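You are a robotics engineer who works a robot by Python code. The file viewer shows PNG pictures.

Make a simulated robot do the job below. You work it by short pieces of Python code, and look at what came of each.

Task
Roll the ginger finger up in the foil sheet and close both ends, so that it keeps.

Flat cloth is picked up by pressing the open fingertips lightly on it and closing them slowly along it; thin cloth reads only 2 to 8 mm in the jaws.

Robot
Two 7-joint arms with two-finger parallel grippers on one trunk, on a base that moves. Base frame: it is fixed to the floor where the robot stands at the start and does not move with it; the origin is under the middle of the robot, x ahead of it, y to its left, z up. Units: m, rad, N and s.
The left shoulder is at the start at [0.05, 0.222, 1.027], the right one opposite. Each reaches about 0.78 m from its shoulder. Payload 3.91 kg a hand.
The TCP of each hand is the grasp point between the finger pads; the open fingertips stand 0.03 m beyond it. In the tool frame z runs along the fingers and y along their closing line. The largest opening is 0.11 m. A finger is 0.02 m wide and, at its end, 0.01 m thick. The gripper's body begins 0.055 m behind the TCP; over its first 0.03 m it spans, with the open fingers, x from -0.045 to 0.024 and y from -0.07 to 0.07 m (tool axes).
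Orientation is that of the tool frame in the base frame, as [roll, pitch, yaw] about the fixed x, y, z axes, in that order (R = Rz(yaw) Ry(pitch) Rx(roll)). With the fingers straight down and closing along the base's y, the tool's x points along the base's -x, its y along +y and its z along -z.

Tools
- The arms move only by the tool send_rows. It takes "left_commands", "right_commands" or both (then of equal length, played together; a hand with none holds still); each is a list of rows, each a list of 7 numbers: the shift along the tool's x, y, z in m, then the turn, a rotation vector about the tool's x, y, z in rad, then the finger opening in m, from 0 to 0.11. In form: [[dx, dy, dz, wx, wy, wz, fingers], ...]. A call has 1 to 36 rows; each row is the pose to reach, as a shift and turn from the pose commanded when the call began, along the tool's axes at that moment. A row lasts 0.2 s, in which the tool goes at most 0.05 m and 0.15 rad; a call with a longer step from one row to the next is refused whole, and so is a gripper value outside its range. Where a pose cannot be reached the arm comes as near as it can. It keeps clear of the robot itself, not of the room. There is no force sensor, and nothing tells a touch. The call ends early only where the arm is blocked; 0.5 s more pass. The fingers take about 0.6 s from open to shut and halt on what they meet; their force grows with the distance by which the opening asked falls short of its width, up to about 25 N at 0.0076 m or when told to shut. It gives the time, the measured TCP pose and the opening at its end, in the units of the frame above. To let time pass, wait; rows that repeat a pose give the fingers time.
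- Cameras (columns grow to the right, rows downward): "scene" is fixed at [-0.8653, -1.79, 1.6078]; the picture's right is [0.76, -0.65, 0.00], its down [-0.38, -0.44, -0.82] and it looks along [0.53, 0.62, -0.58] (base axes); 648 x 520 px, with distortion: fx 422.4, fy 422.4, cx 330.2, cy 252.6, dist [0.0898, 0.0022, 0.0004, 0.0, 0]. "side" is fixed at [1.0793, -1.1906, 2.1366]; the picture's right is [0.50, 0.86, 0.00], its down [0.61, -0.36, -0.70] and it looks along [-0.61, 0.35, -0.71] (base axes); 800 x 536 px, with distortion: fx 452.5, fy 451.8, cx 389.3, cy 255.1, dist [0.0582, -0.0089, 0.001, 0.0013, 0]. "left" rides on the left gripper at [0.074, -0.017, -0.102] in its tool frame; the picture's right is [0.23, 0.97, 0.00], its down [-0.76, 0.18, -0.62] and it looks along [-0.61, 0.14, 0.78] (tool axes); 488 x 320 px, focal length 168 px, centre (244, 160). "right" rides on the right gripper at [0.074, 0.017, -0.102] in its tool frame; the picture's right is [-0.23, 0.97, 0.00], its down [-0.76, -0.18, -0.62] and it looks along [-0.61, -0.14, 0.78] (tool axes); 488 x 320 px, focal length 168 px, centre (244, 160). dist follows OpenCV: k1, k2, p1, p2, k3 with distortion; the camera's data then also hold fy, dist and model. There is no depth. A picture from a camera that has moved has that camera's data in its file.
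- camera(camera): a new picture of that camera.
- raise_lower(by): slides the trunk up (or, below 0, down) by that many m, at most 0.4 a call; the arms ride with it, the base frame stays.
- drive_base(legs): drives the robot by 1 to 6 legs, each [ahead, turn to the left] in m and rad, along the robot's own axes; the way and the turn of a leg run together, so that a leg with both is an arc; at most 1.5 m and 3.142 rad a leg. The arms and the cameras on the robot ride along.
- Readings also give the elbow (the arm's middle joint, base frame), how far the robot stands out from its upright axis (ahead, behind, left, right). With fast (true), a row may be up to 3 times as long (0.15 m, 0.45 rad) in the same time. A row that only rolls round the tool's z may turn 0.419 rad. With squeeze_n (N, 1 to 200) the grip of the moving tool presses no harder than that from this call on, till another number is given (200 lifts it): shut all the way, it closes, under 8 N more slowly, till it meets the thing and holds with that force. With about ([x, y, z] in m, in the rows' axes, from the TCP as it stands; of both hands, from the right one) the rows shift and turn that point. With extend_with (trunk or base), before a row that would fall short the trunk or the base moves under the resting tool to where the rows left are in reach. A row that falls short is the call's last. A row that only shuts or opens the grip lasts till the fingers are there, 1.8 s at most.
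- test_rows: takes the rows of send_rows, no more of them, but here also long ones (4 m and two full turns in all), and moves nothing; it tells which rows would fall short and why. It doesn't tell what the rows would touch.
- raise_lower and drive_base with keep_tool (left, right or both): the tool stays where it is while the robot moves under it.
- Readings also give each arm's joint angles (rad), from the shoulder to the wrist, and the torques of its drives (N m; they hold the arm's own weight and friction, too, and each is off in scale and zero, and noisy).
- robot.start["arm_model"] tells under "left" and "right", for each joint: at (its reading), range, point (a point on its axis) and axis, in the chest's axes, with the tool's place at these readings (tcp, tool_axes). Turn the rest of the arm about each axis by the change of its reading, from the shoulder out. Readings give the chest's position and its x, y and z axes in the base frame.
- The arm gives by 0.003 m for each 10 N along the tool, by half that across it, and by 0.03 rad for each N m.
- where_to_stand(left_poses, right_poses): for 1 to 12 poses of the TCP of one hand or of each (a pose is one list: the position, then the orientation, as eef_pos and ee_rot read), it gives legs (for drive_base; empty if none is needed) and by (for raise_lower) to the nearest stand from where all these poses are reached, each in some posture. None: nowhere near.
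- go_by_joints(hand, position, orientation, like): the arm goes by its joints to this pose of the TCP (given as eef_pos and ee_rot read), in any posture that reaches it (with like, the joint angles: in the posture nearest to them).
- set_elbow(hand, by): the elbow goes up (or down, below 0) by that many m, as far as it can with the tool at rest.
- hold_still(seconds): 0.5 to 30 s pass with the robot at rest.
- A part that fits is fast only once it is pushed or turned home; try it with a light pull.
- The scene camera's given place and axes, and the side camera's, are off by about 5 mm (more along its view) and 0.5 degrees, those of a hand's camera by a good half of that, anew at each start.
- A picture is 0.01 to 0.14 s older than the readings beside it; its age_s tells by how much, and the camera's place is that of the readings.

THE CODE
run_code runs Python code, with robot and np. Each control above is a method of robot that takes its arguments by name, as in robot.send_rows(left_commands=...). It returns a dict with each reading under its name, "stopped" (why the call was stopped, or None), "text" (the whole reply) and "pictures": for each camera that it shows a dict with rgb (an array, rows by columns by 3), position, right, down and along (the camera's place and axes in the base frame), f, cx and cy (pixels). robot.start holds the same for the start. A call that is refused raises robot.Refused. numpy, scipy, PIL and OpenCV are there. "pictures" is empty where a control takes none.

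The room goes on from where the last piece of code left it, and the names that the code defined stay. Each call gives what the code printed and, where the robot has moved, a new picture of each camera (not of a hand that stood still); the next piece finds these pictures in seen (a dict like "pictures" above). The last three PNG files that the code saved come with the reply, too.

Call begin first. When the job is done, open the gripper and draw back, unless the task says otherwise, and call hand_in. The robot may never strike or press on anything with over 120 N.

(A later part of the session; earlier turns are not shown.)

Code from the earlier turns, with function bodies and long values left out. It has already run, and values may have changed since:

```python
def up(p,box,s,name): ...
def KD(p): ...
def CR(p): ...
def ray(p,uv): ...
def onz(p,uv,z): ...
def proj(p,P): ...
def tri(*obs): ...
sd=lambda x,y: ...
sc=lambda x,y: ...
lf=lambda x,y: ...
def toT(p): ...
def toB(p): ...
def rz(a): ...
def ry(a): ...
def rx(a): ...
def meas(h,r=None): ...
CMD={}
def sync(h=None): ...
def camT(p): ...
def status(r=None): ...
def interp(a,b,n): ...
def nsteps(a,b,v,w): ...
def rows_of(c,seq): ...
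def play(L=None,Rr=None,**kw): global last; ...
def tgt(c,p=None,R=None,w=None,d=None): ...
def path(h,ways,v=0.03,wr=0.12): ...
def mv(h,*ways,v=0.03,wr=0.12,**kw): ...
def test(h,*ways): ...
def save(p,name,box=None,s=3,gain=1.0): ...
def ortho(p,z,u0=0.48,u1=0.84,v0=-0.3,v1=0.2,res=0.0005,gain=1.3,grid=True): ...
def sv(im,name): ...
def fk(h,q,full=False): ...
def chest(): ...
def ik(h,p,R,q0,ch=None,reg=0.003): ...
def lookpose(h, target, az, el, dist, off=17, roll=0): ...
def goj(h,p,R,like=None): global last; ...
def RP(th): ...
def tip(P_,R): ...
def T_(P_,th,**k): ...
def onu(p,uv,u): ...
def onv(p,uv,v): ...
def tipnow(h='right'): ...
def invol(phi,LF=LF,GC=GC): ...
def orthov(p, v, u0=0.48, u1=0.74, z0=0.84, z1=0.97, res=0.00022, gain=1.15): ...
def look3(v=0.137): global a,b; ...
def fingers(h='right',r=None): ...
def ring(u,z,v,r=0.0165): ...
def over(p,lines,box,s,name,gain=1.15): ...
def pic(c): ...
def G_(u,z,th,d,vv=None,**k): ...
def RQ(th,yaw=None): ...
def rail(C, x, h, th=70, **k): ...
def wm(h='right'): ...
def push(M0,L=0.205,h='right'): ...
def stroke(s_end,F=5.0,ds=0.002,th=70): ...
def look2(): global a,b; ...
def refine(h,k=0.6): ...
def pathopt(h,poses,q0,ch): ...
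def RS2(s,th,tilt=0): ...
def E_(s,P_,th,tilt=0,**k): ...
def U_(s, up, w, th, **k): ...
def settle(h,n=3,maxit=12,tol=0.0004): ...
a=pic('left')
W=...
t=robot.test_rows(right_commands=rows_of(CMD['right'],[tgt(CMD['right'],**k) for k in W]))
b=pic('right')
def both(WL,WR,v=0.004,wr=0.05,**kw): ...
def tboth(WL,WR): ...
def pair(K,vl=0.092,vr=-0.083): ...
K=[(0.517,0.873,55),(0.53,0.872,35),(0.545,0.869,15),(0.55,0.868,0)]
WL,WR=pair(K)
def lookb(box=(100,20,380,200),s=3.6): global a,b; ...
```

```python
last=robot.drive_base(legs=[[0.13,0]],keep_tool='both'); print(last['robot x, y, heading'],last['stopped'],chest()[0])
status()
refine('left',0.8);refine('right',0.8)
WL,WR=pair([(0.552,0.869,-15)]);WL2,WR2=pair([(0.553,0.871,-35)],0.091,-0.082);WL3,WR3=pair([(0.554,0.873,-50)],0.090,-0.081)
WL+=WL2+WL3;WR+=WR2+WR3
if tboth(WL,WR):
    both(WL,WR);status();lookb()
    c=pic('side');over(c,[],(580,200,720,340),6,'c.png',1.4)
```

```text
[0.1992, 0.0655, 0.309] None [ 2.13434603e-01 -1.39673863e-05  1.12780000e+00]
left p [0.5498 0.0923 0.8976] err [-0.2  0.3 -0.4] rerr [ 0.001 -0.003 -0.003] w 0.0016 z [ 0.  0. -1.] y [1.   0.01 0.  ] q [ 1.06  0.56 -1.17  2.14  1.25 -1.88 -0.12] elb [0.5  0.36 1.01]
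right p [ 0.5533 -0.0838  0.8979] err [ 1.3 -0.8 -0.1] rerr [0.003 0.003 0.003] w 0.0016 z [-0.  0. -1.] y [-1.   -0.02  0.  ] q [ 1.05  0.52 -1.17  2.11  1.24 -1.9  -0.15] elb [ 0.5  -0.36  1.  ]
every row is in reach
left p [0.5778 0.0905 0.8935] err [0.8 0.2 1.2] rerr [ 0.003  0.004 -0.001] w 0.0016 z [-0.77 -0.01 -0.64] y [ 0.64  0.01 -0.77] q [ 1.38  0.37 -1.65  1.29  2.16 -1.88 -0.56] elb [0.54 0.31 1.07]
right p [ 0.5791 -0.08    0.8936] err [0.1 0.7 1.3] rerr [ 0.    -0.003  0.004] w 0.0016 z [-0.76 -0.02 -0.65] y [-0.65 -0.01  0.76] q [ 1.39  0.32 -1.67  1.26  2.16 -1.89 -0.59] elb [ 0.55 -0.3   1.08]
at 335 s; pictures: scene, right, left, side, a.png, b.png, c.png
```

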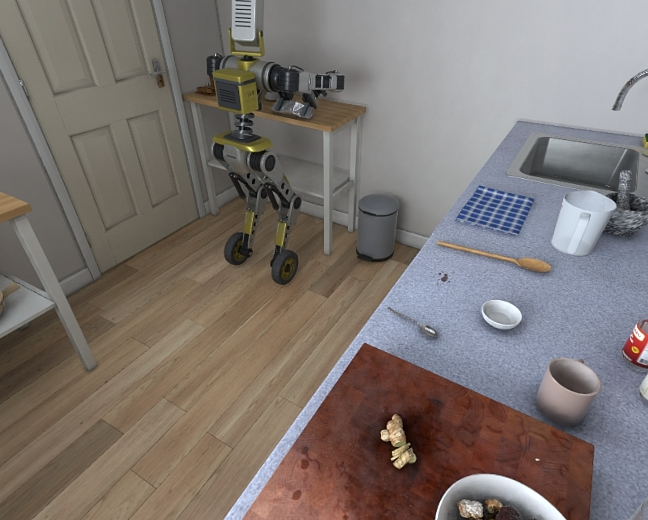

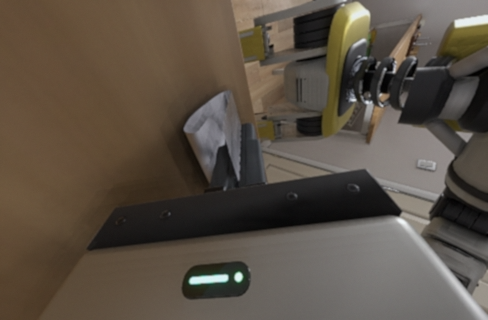

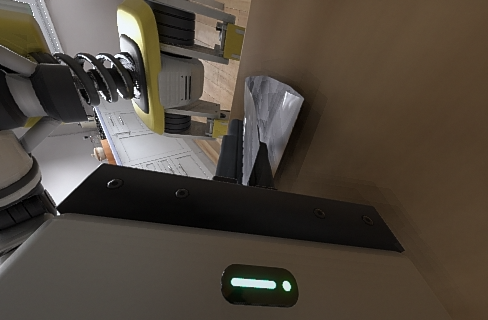

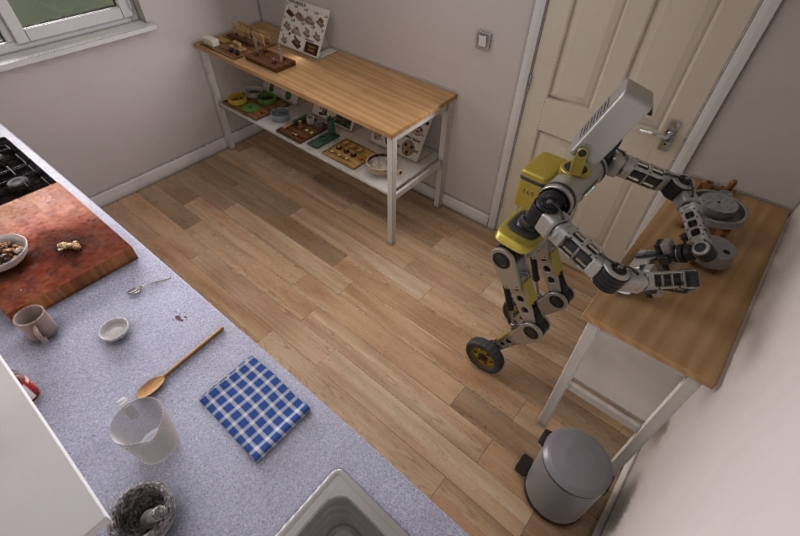

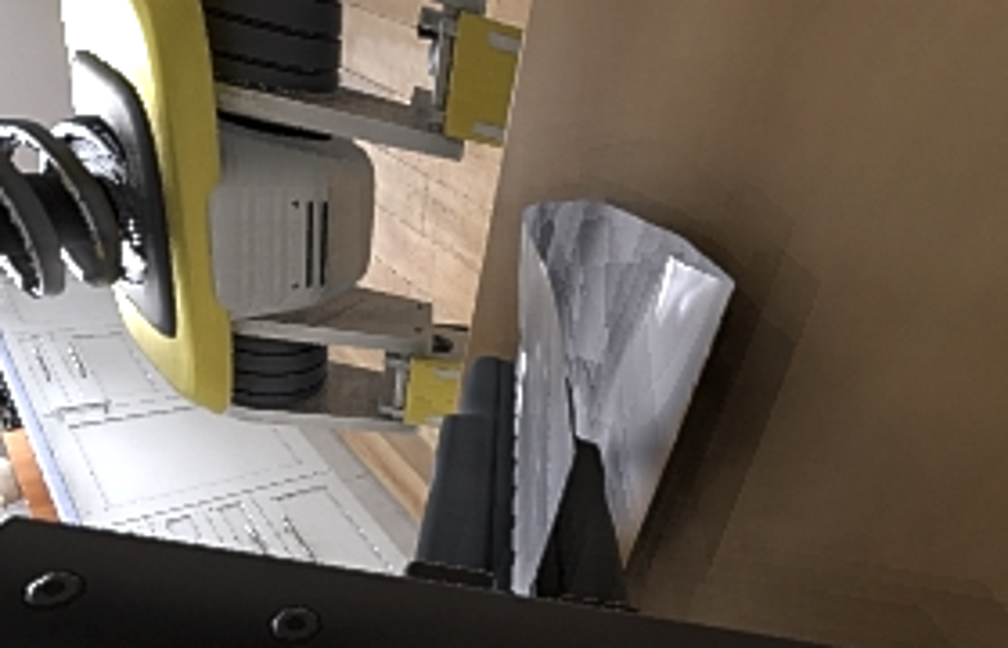

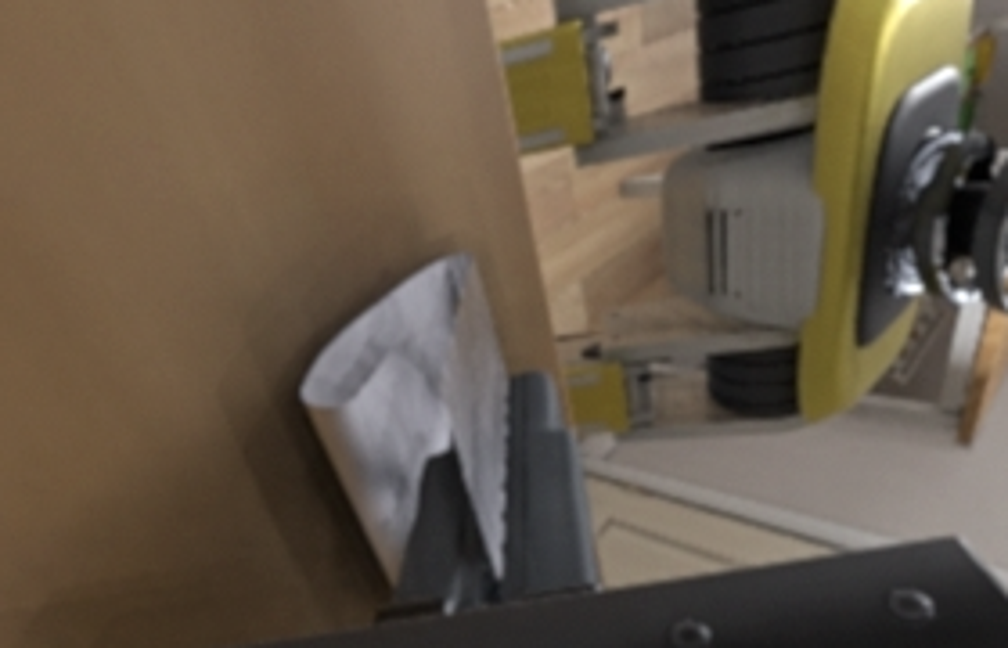

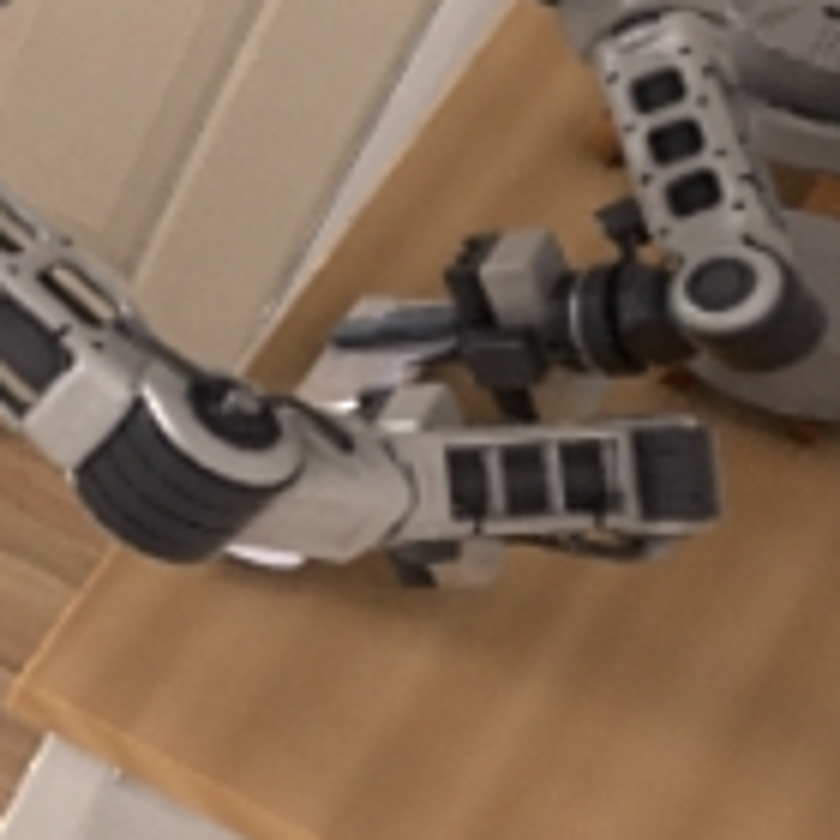

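```python
both([dict(d=[0,-0.04,0.001])],[dict(d=[0,-0.04,0.001])],v=0.006)
both([dict(w=0.006,n=2)],[dict(w=0.006,n=2)])
t=CMD['left'][1][:,2]
both([dict(d=-0.056*t)],[dict(d=-0.042*t)],v=0.004)
status()
a=pic('left');over(a,[],(100,20,380,200),3.6,'c.png')
both([dict(w=0.0,n=3)],[dict(w=0.0,n=3)],squeeze_n=8)
status();print(tipnow('left'),tipnow('right'))
lookb()
```

```text
left p [0.6198 0.0512 0.9293] err [-0.1  0.2  0. ] rerr [-0.002  0.001 -0.003] w 0.0061 z [-0.77 -0.01 -0.64] y [ 0.64  0.01 -0.77] q [ 1.47  0.16 -1.69  0.97  2.24 -1.98 -0.64] elb [0.56 0.25 1.1 ]
right p [ 0.6106 -0.1195  0.9196] err [-0.5  0.6 -0.7] rerr [ 0.    -0.005  0.006] w 0.0051 z [-0.76 -0.02 -0.65] y [-0.65 -0.01  0.76] q [ 1.52  0.35 -1.79  1.16  2.24 -1.95 -0.73] elb [ 0.55 -0.3   1.11]
left p [0.6196 0.051  0.9293] err [-0.2 -0.   0. ] rerr [-0.002  0.001 -0.004] w 0.0017 z [-0.77 -0.01 -0.64] y [ 0.64  0.01 -0.77] q [ 1.47  0.16 -1.69  0.97  2.24 -1.98 -0.64] elb [0.56 0.25 1.1 ]
right p [ 0.6106 -0.1195  0.9198] err [-0.5  0.6 -0.5] rerr [ 0.    -0.005  0.004] w 0.0016 z [-0.76 -0.02 -0.65] y [-0.65 -0.01  0.76] q [ 1.52  0.35 -1.79  1.16  2.24 -1.95 -0.73] elb [ 0.55 -0.3   1.11]
[0.5966 0.0507 0.91  ] [ 0.5877 -0.1199  0.9004]
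at 343 s; pictures: scene, right, left, side, c.png, a.png, b.png
```

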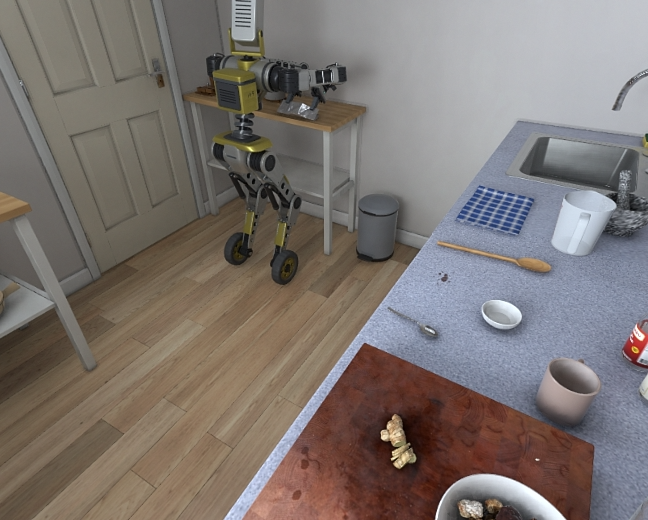

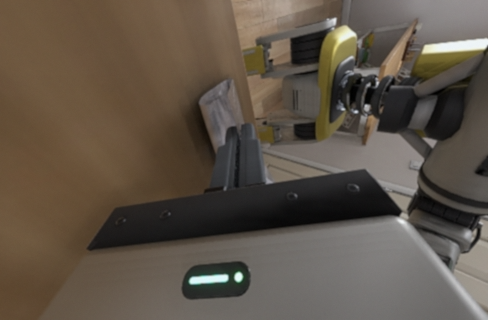

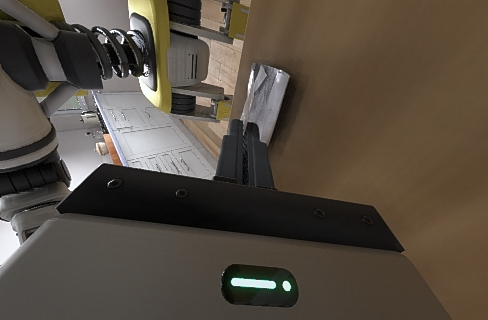

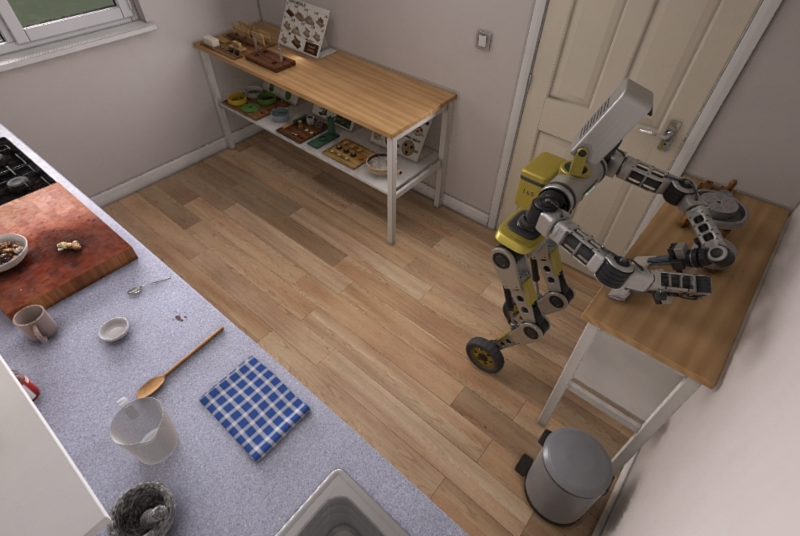

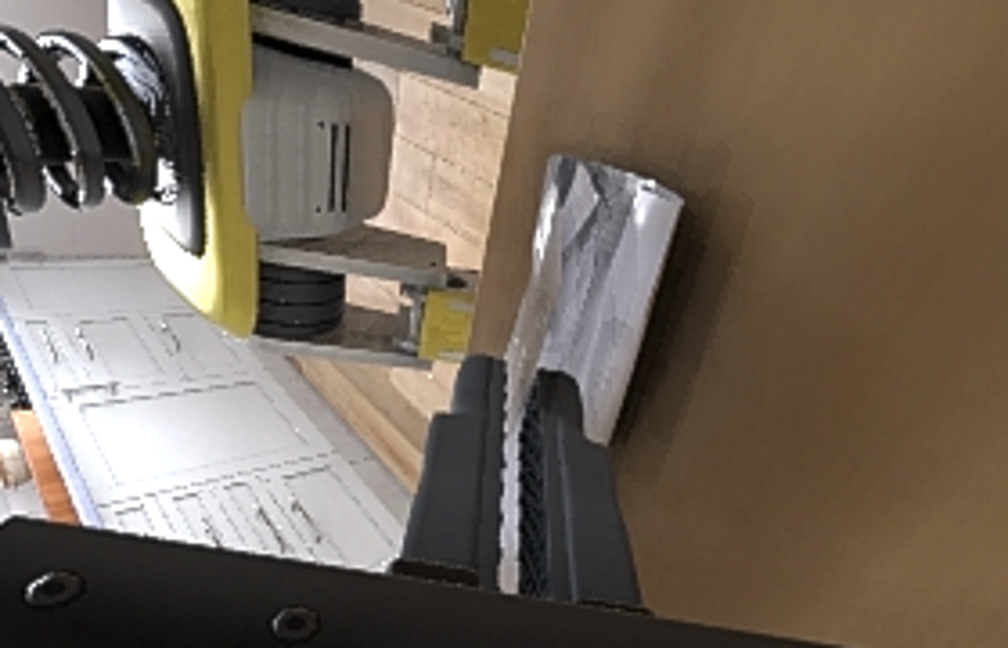

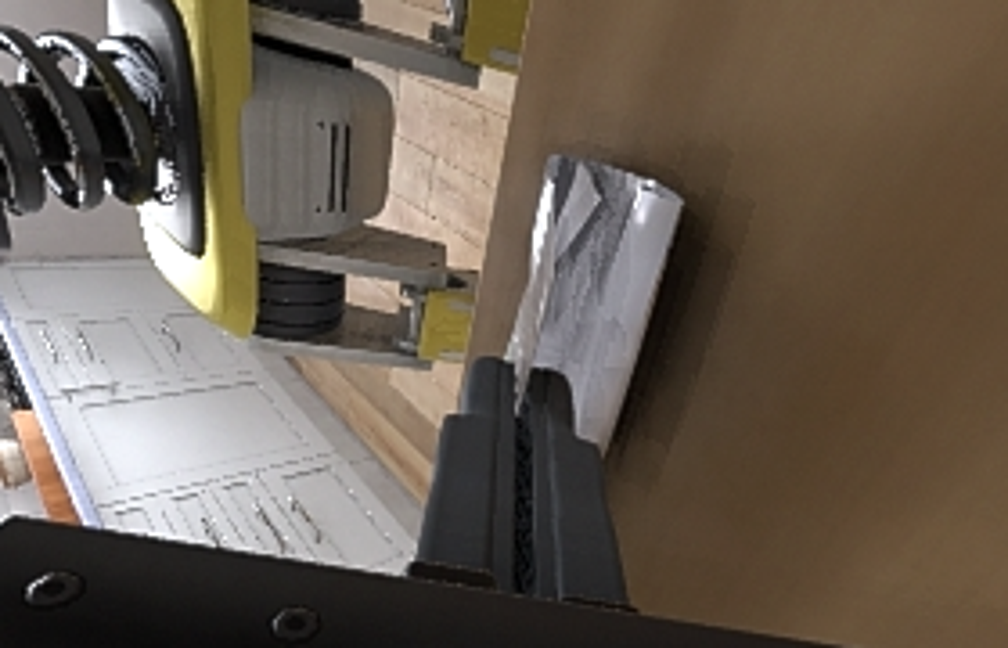

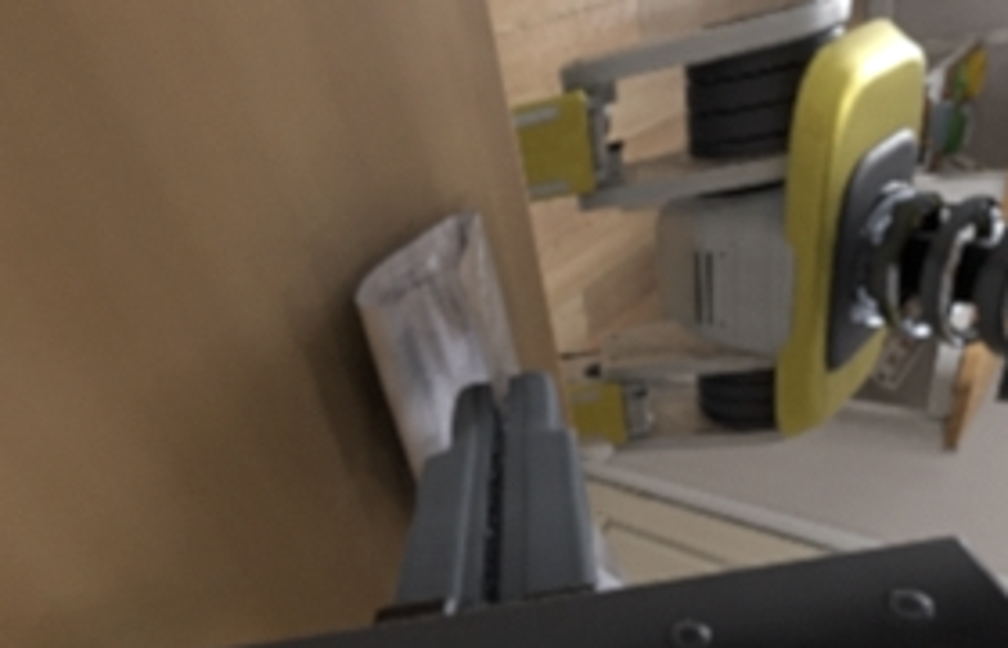

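```python
WL=[E_(1,[0.605,0.0505,0.897],-50),E_(1,[0.612,0.0485,0.879],-50)]
WR=[E_(-1,[0.596,-0.1195,0.892],-50),E_(-1,[0.602,-0.1175,0.880],-50)]
if tboth(WL,WR):
    both(WL,WR,v=0.002);status();lookb()
    c=pic('scene');over(c,[],(255,75,345,135),10,'c.png',1.2)
```

```text
every row is in reach
left p [0.6358 0.0486 0.8985] err [ 0.8 -0.3  0.2] rerr [-0.002  0.004 -0.004] w 0.0017 z [-0.77 -0.01 -0.64] y [ 0.64  0.01 -0.77] q [ 1.42  0.07 -1.71  0.78  2.17 -2.   -0.76] elb [0.56 0.22 1.08]
right p [ 0.6241 -0.1166  0.9002] err [-0.9  0.6  0.9] rerr [ 0.    -0.005  0.006] w 0.0016 z [-0.76 -0.02 -0.65] y [-0.65 -0.01  0.76] q [ 1.47  0.29 -1.8   1.03  2.2  -1.96 -0.8 ] elb [ 0.55 -0.29  1.1 ]
at 347 s; pictures: scene, right, left, side, a.png, b.png, c.png
```

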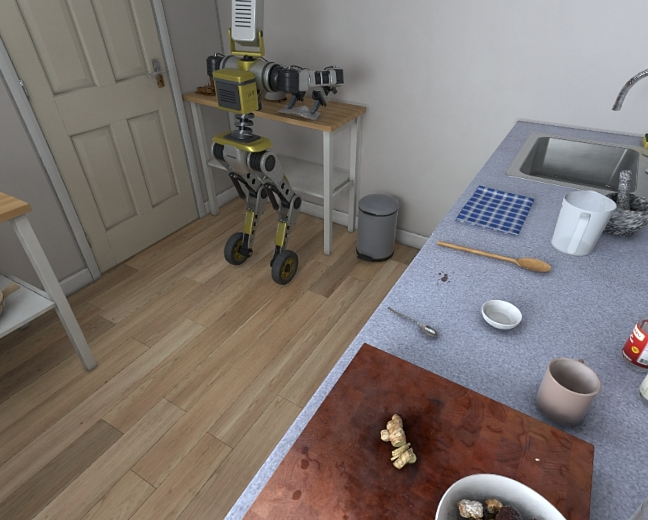

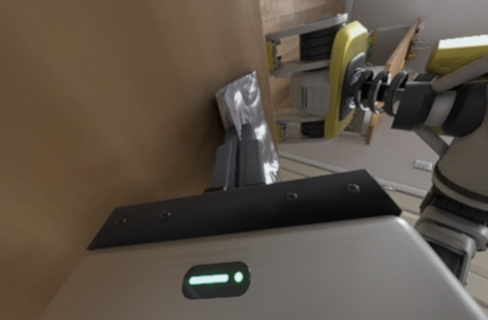

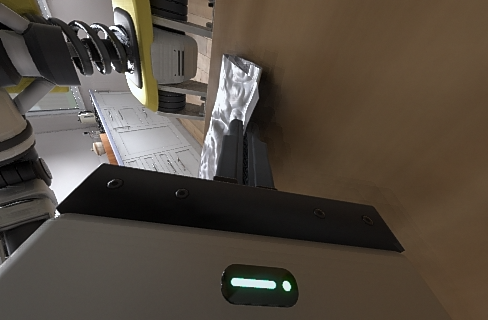

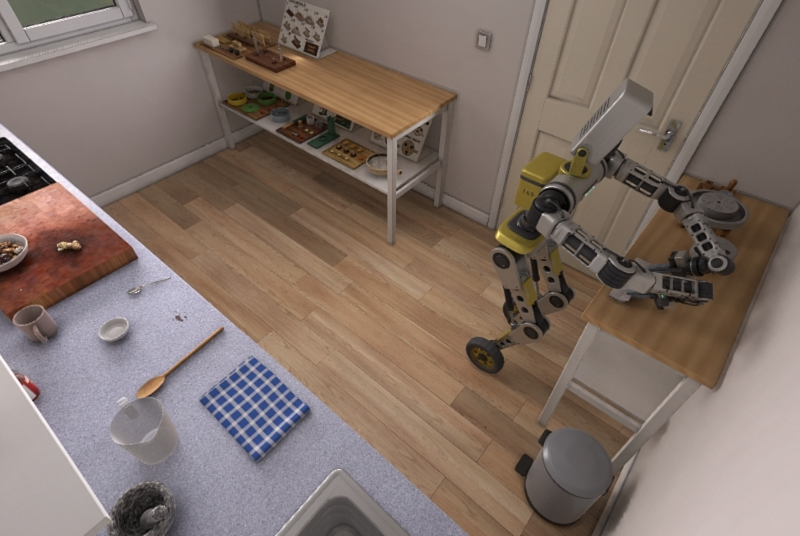

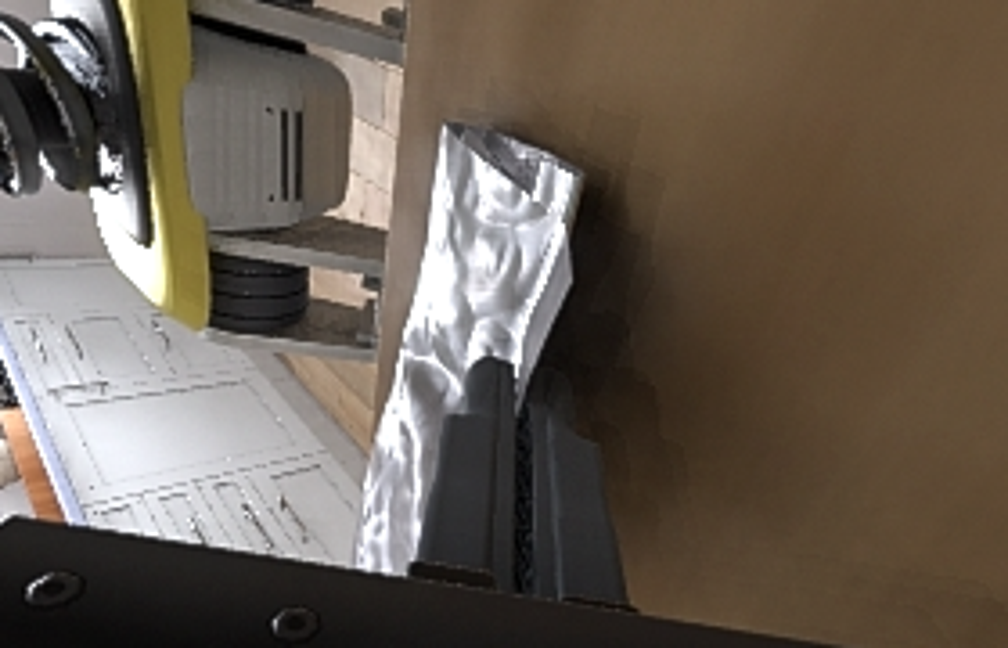

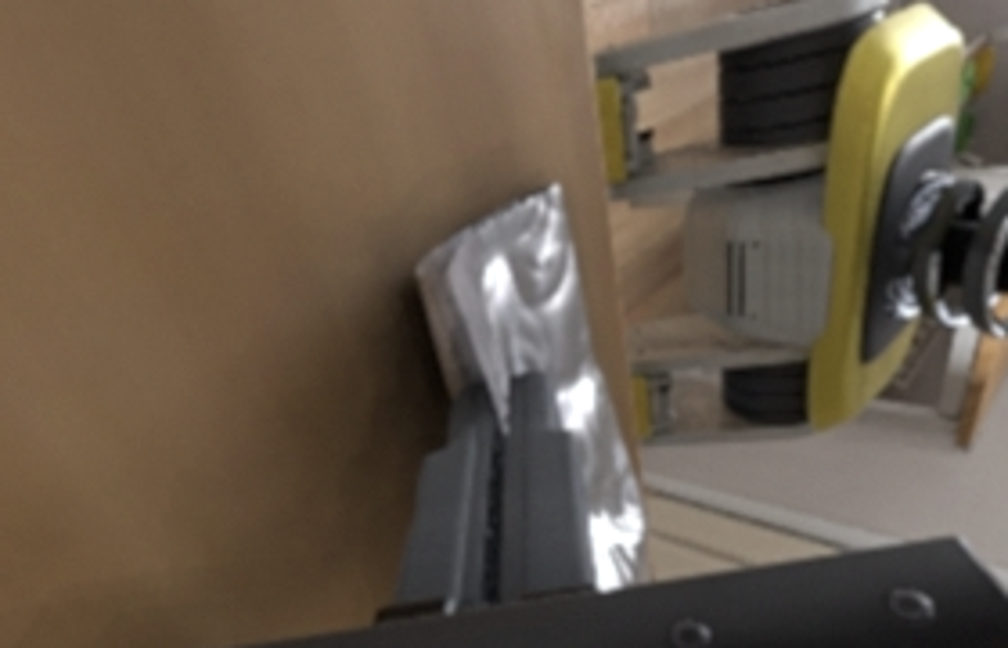

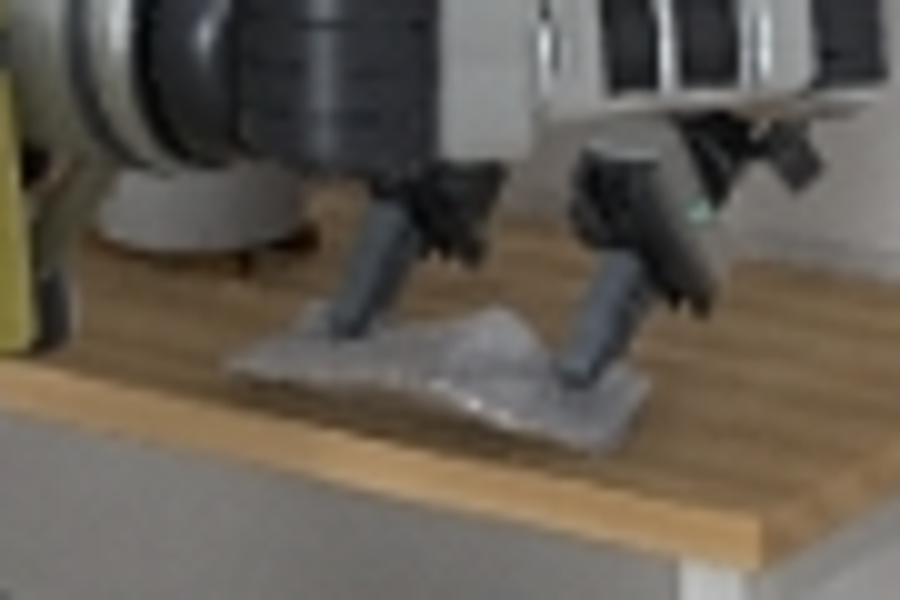

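```python
both([dict(d=[0,0,0.002],w=0.008,n=3)],[dict(d=[0,0,0.002],w=0.008,n=3)])
WL=[E_(1,[0.632,0.0485,0.902],-42),E_(1,[0.625,0.06,0.95],-15,w=0.09),E_(1,[0.59,0.02,0.985],0)]
WR=[E_(-1,[0.624,-0.1175,0.902],-44),E_(-1,[0.625,-0.125,0.95],-15,w=0.09),E_(-1,[0.59,-0.16,0.985],0)]
if tboth(WL,WR):
    both(WL[:1],WR[:1],v=0.003);both(WL[1:],WR[1:],v=0.015,wr=0.1);status();lookb((100,0,380,200))
    c=pic('scene');over(c,[],(255,75,345,135),10,'c.png',1.2)
```

```text
every row is in reach
left p [0.5911 0.0195 1.0151] err [ 1.1 -0.5  0.1] rerr [0.006 0.004 0.001] w 0.0899 z [-0.    0.01 -1.  ] y [ 1.    0.02 -0.  ] q [ 1.83  0.34 -1.61  1.81  1.82 -1.56 -0.09] elb [0.54 0.3  1.2 ]
right p [ 0.5886 -0.1606  1.0165] err [-1.4 -0.6  1.5] rerr [ 0.003 -0.006 -0.001] w 0.0905 z [ 0.01  0.   -1.  ] y [-1.   -0.01 -0.01] q [ 1.91  0.81 -1.7   2.05  1.83 -1.57 -0.37] elb [ 0.47 -0.43  1.2 ]
at 353 s; pictures: scene, right, left, side, a.png, b.png, c.png
```

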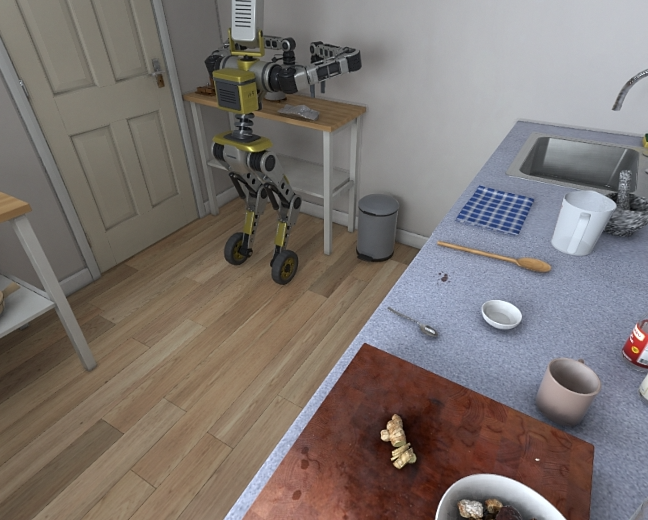

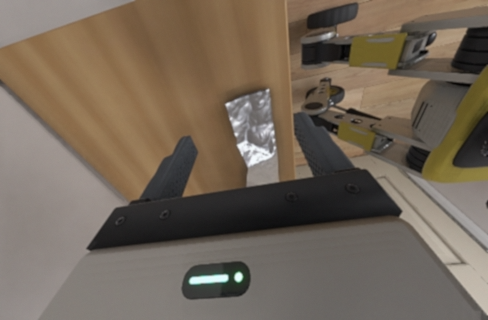

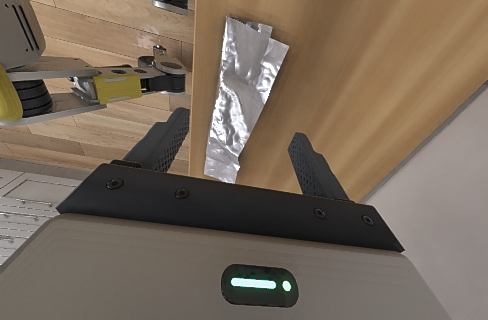

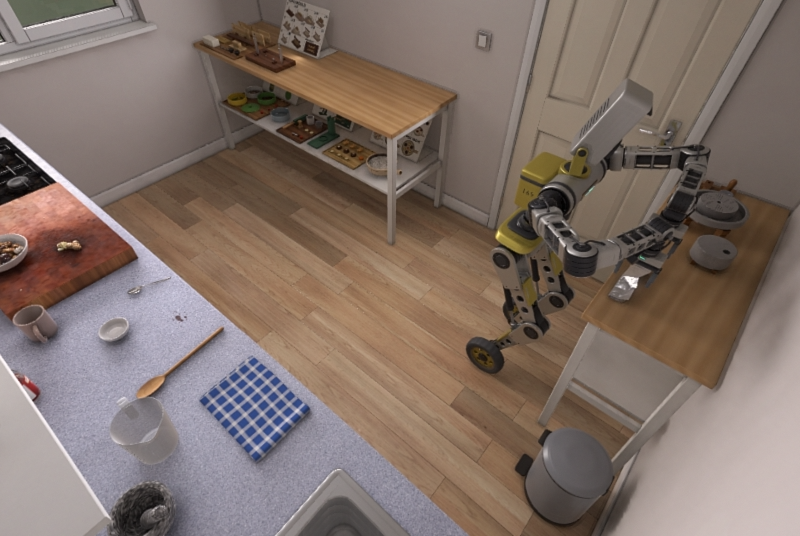

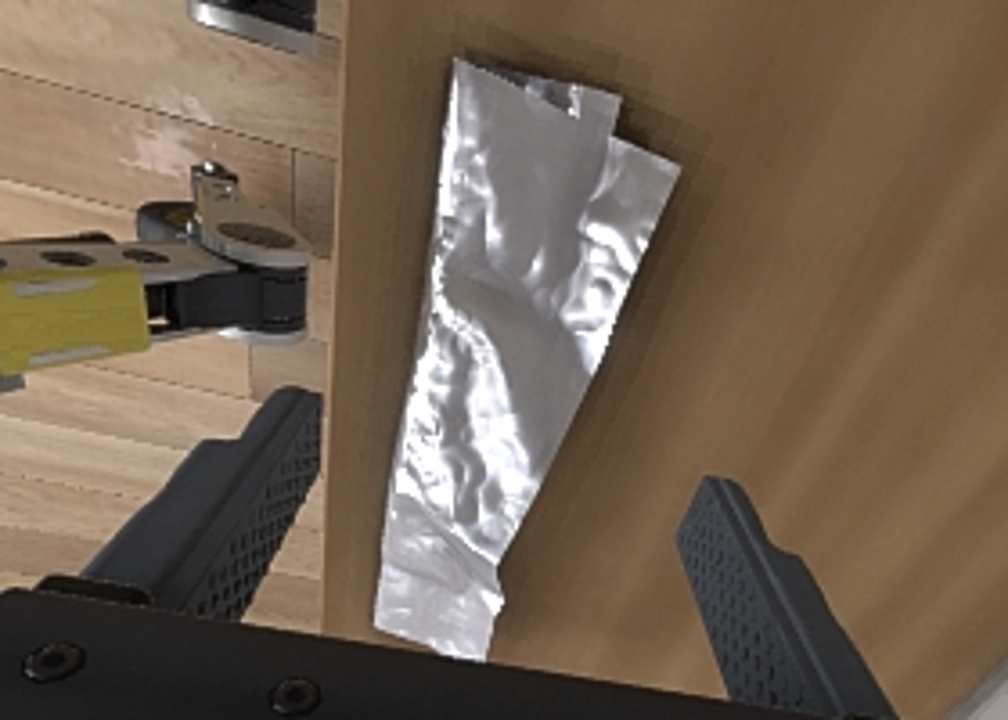

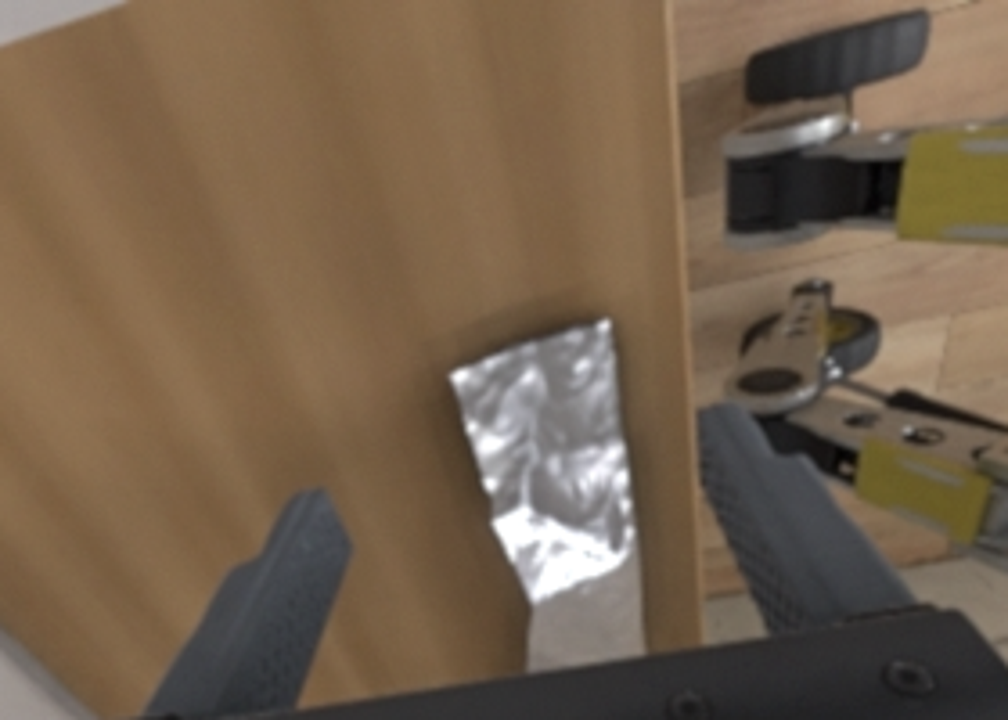

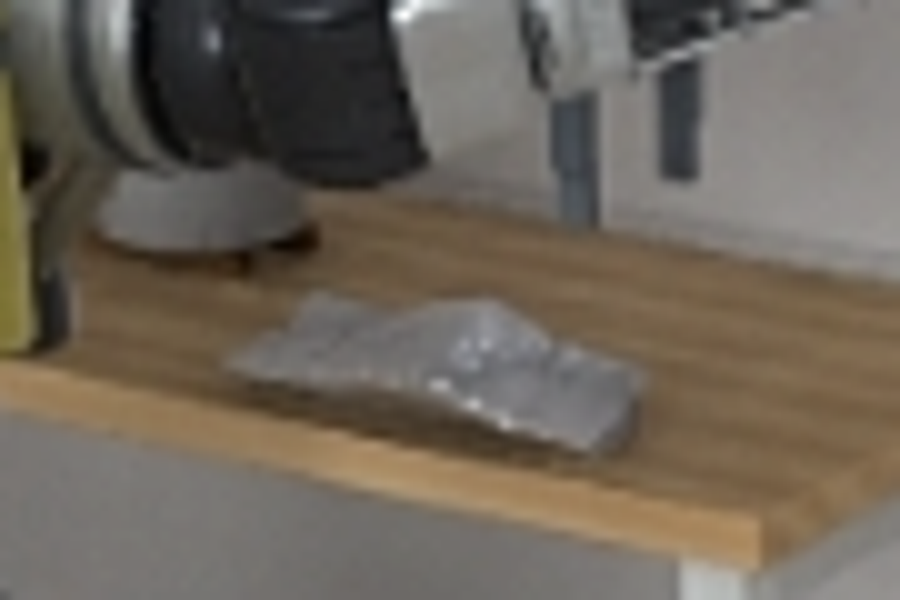

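```python
mv('right',dict(d=[-0.03,-0.08,0.03]))
p,R=lookpose('left',[0.585,0.03,0.875],-90,42,.26);print(p,p-0.19*R[:,2])
test('left',dict(p=p,R=R))
mv('left',dict(p=p,R=R,w=0.11),v=0.02,wr=0.1);status()
a=pic('left');over(a,[],(150,10,330,150),6,'a.png');sv(orthov(a,0.092,0.52,0.68,0.85,0.93,0.00016),'b.png')
```

```text
[0.568      0.16204801 0.93880012] [0.568      0.33424649 1.01909759]
every row is in reach
left p [0.5689 0.1629 0.9396] err [0.9 0.9 0.8] rerr [0.001 0.004 0.001] w 0.1097 z [-0.   -0.91 -0.42] y [-1. -0.  0.] q [ 1.39  1.31 -1.78  2.02  2.63 -0.77  1.55] elb [0.36 0.51 1.12]
right p [ 0.5587 -0.2405  1.0451] err [-1.3 -0.5  0.1] rerr [ 0.004 -0.002  0.   ] w 0.0905 z [ 0.  0. -1.] y [-1.   -0.02 -0.  ] q [ 1.97  1.11 -1.66  2.16  1.87 -1.69 -0.53] elb [ 0.41 -0.48  1.19]
at 361 s; pictures: scene, right, left, side, a.png, b.png
```

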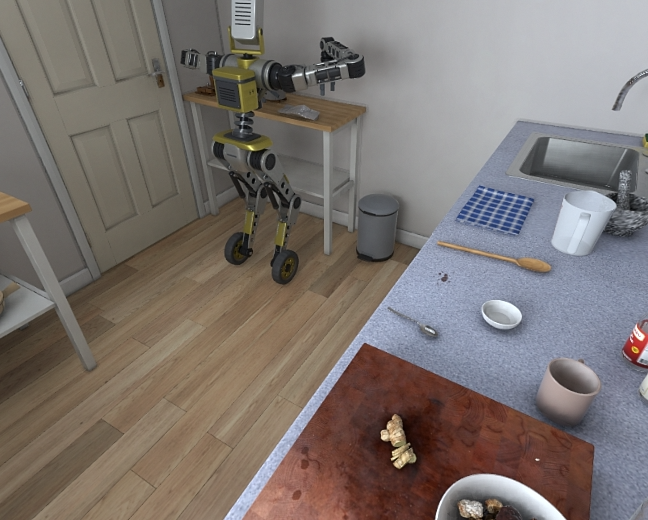

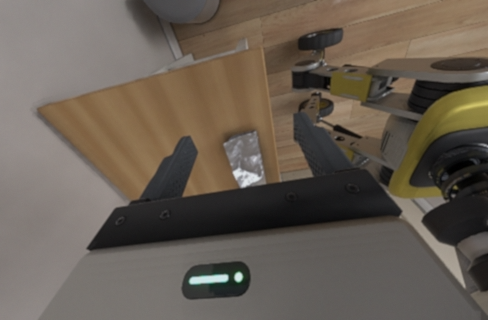

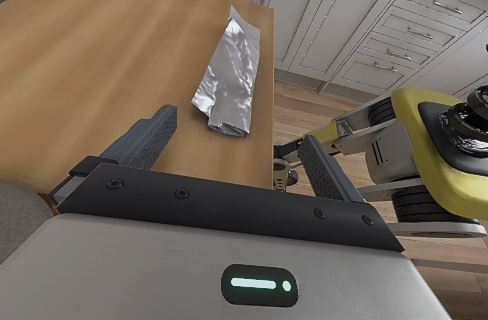

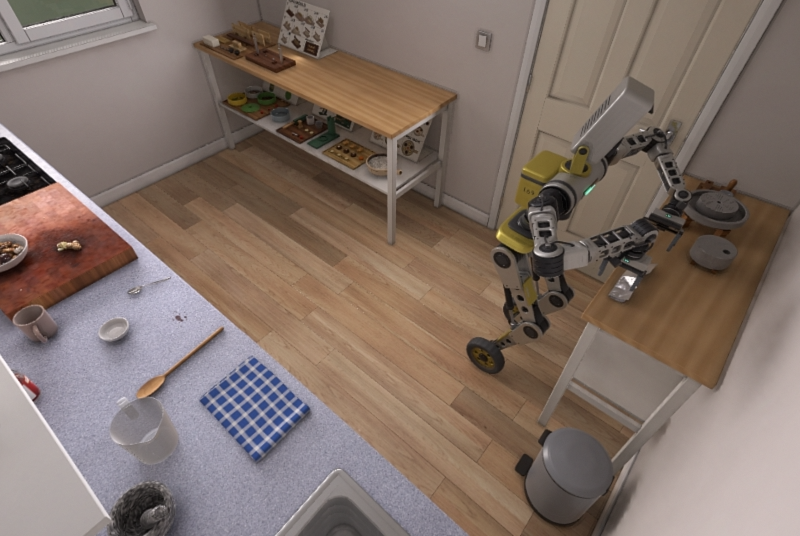

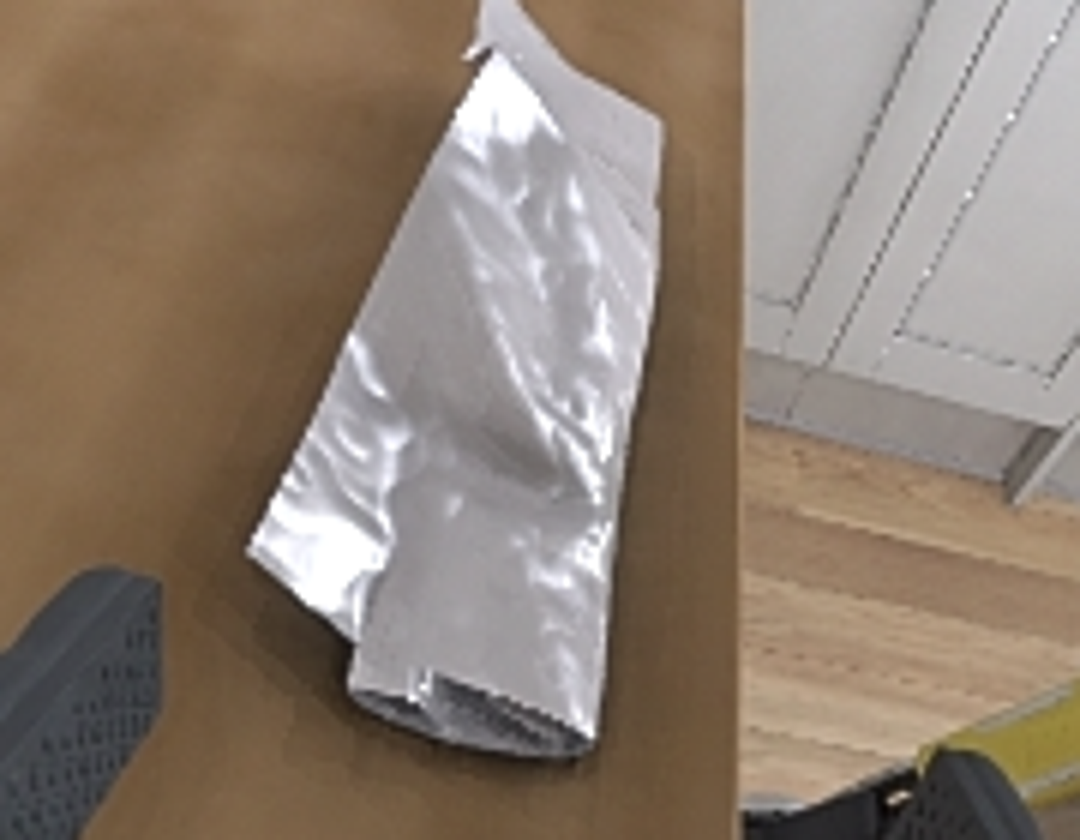

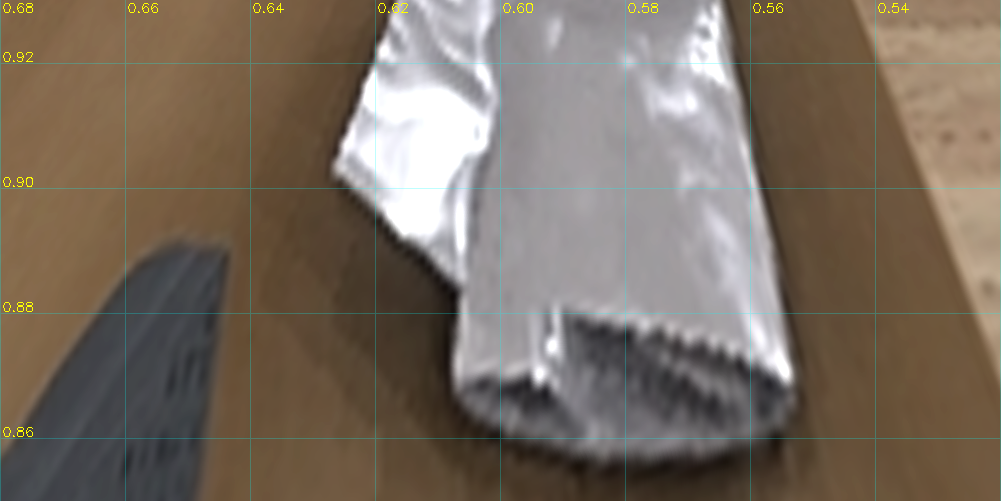

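```python
A1=a
p,R=lookpose('right',[0.59,-0.11,0.88],90,25,.24);print(p,p-0.19*R[:,2])
test('right',dict(p=p+[0,-0.02,0.05],R=R),dict(p=p))
mv('right',dict(p=p+[0,-0.02,0.05],R=R,w=0.11),dict(p=p),v=0.02,wr=0.1)
p,R=lookpose('left',[0.585,-0.035,0.88],-90,72,.25)
mv('left',dict(p=p,R=R),v=0.02,wr=0.1);status()
a=pic('left');b=pic('right');A2=a;B1=b
sv(ortho(a,0.885,0.52,0.68,-0.19,0.12,0.00028,gain=1.1),'a.png');over(b,[],(160,10,340,150),6,'b.png');sv(orthov(b,-0.165,0.52,0.68,0.85,0.95,0.00016),'c.png')
```

```text
[ 0.573      -0.23680534  0.89395289] [ 0.573      -0.42495627  0.92039578]
right hand would fall short: row 1 (row 1: joint 4 at its end (1 is at the shoulder); short by 0.074 m and 2.269 rad; another posture of the arm reaches the last pose; with extend_with the robot looks for a place from which the rows are in reach)
left p [0.5675 0.0443 0.993 ] err [-0.5 -0.1  1.2] rerr [ 0.003  0.    -0.003] w 0.1097 z [-0.   -0.57 -0.82] y [-1.  0.  0.] q [ 1.96  0.78 -1.96  2.15  1.97 -0.76  2.75] elb [0.47 0.42 1.21]
right p [ 0.5657 -0.2448  1.0171] err [ -7.3  -8.  123.1] rerr [-0.014  1.481 -1.699] w 0.0967 z [ 0.5   0.18 -0.85] y [-0.63 -0.59 -0.5 ] q [ 1.84  1.48 -1.64  2.51  1.39 -1.24 -1.18] elb [ 0.31 -0.52  1.15]
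at 366 s; pictures: scene, right, left, side, a.png, b.png, c.png
```

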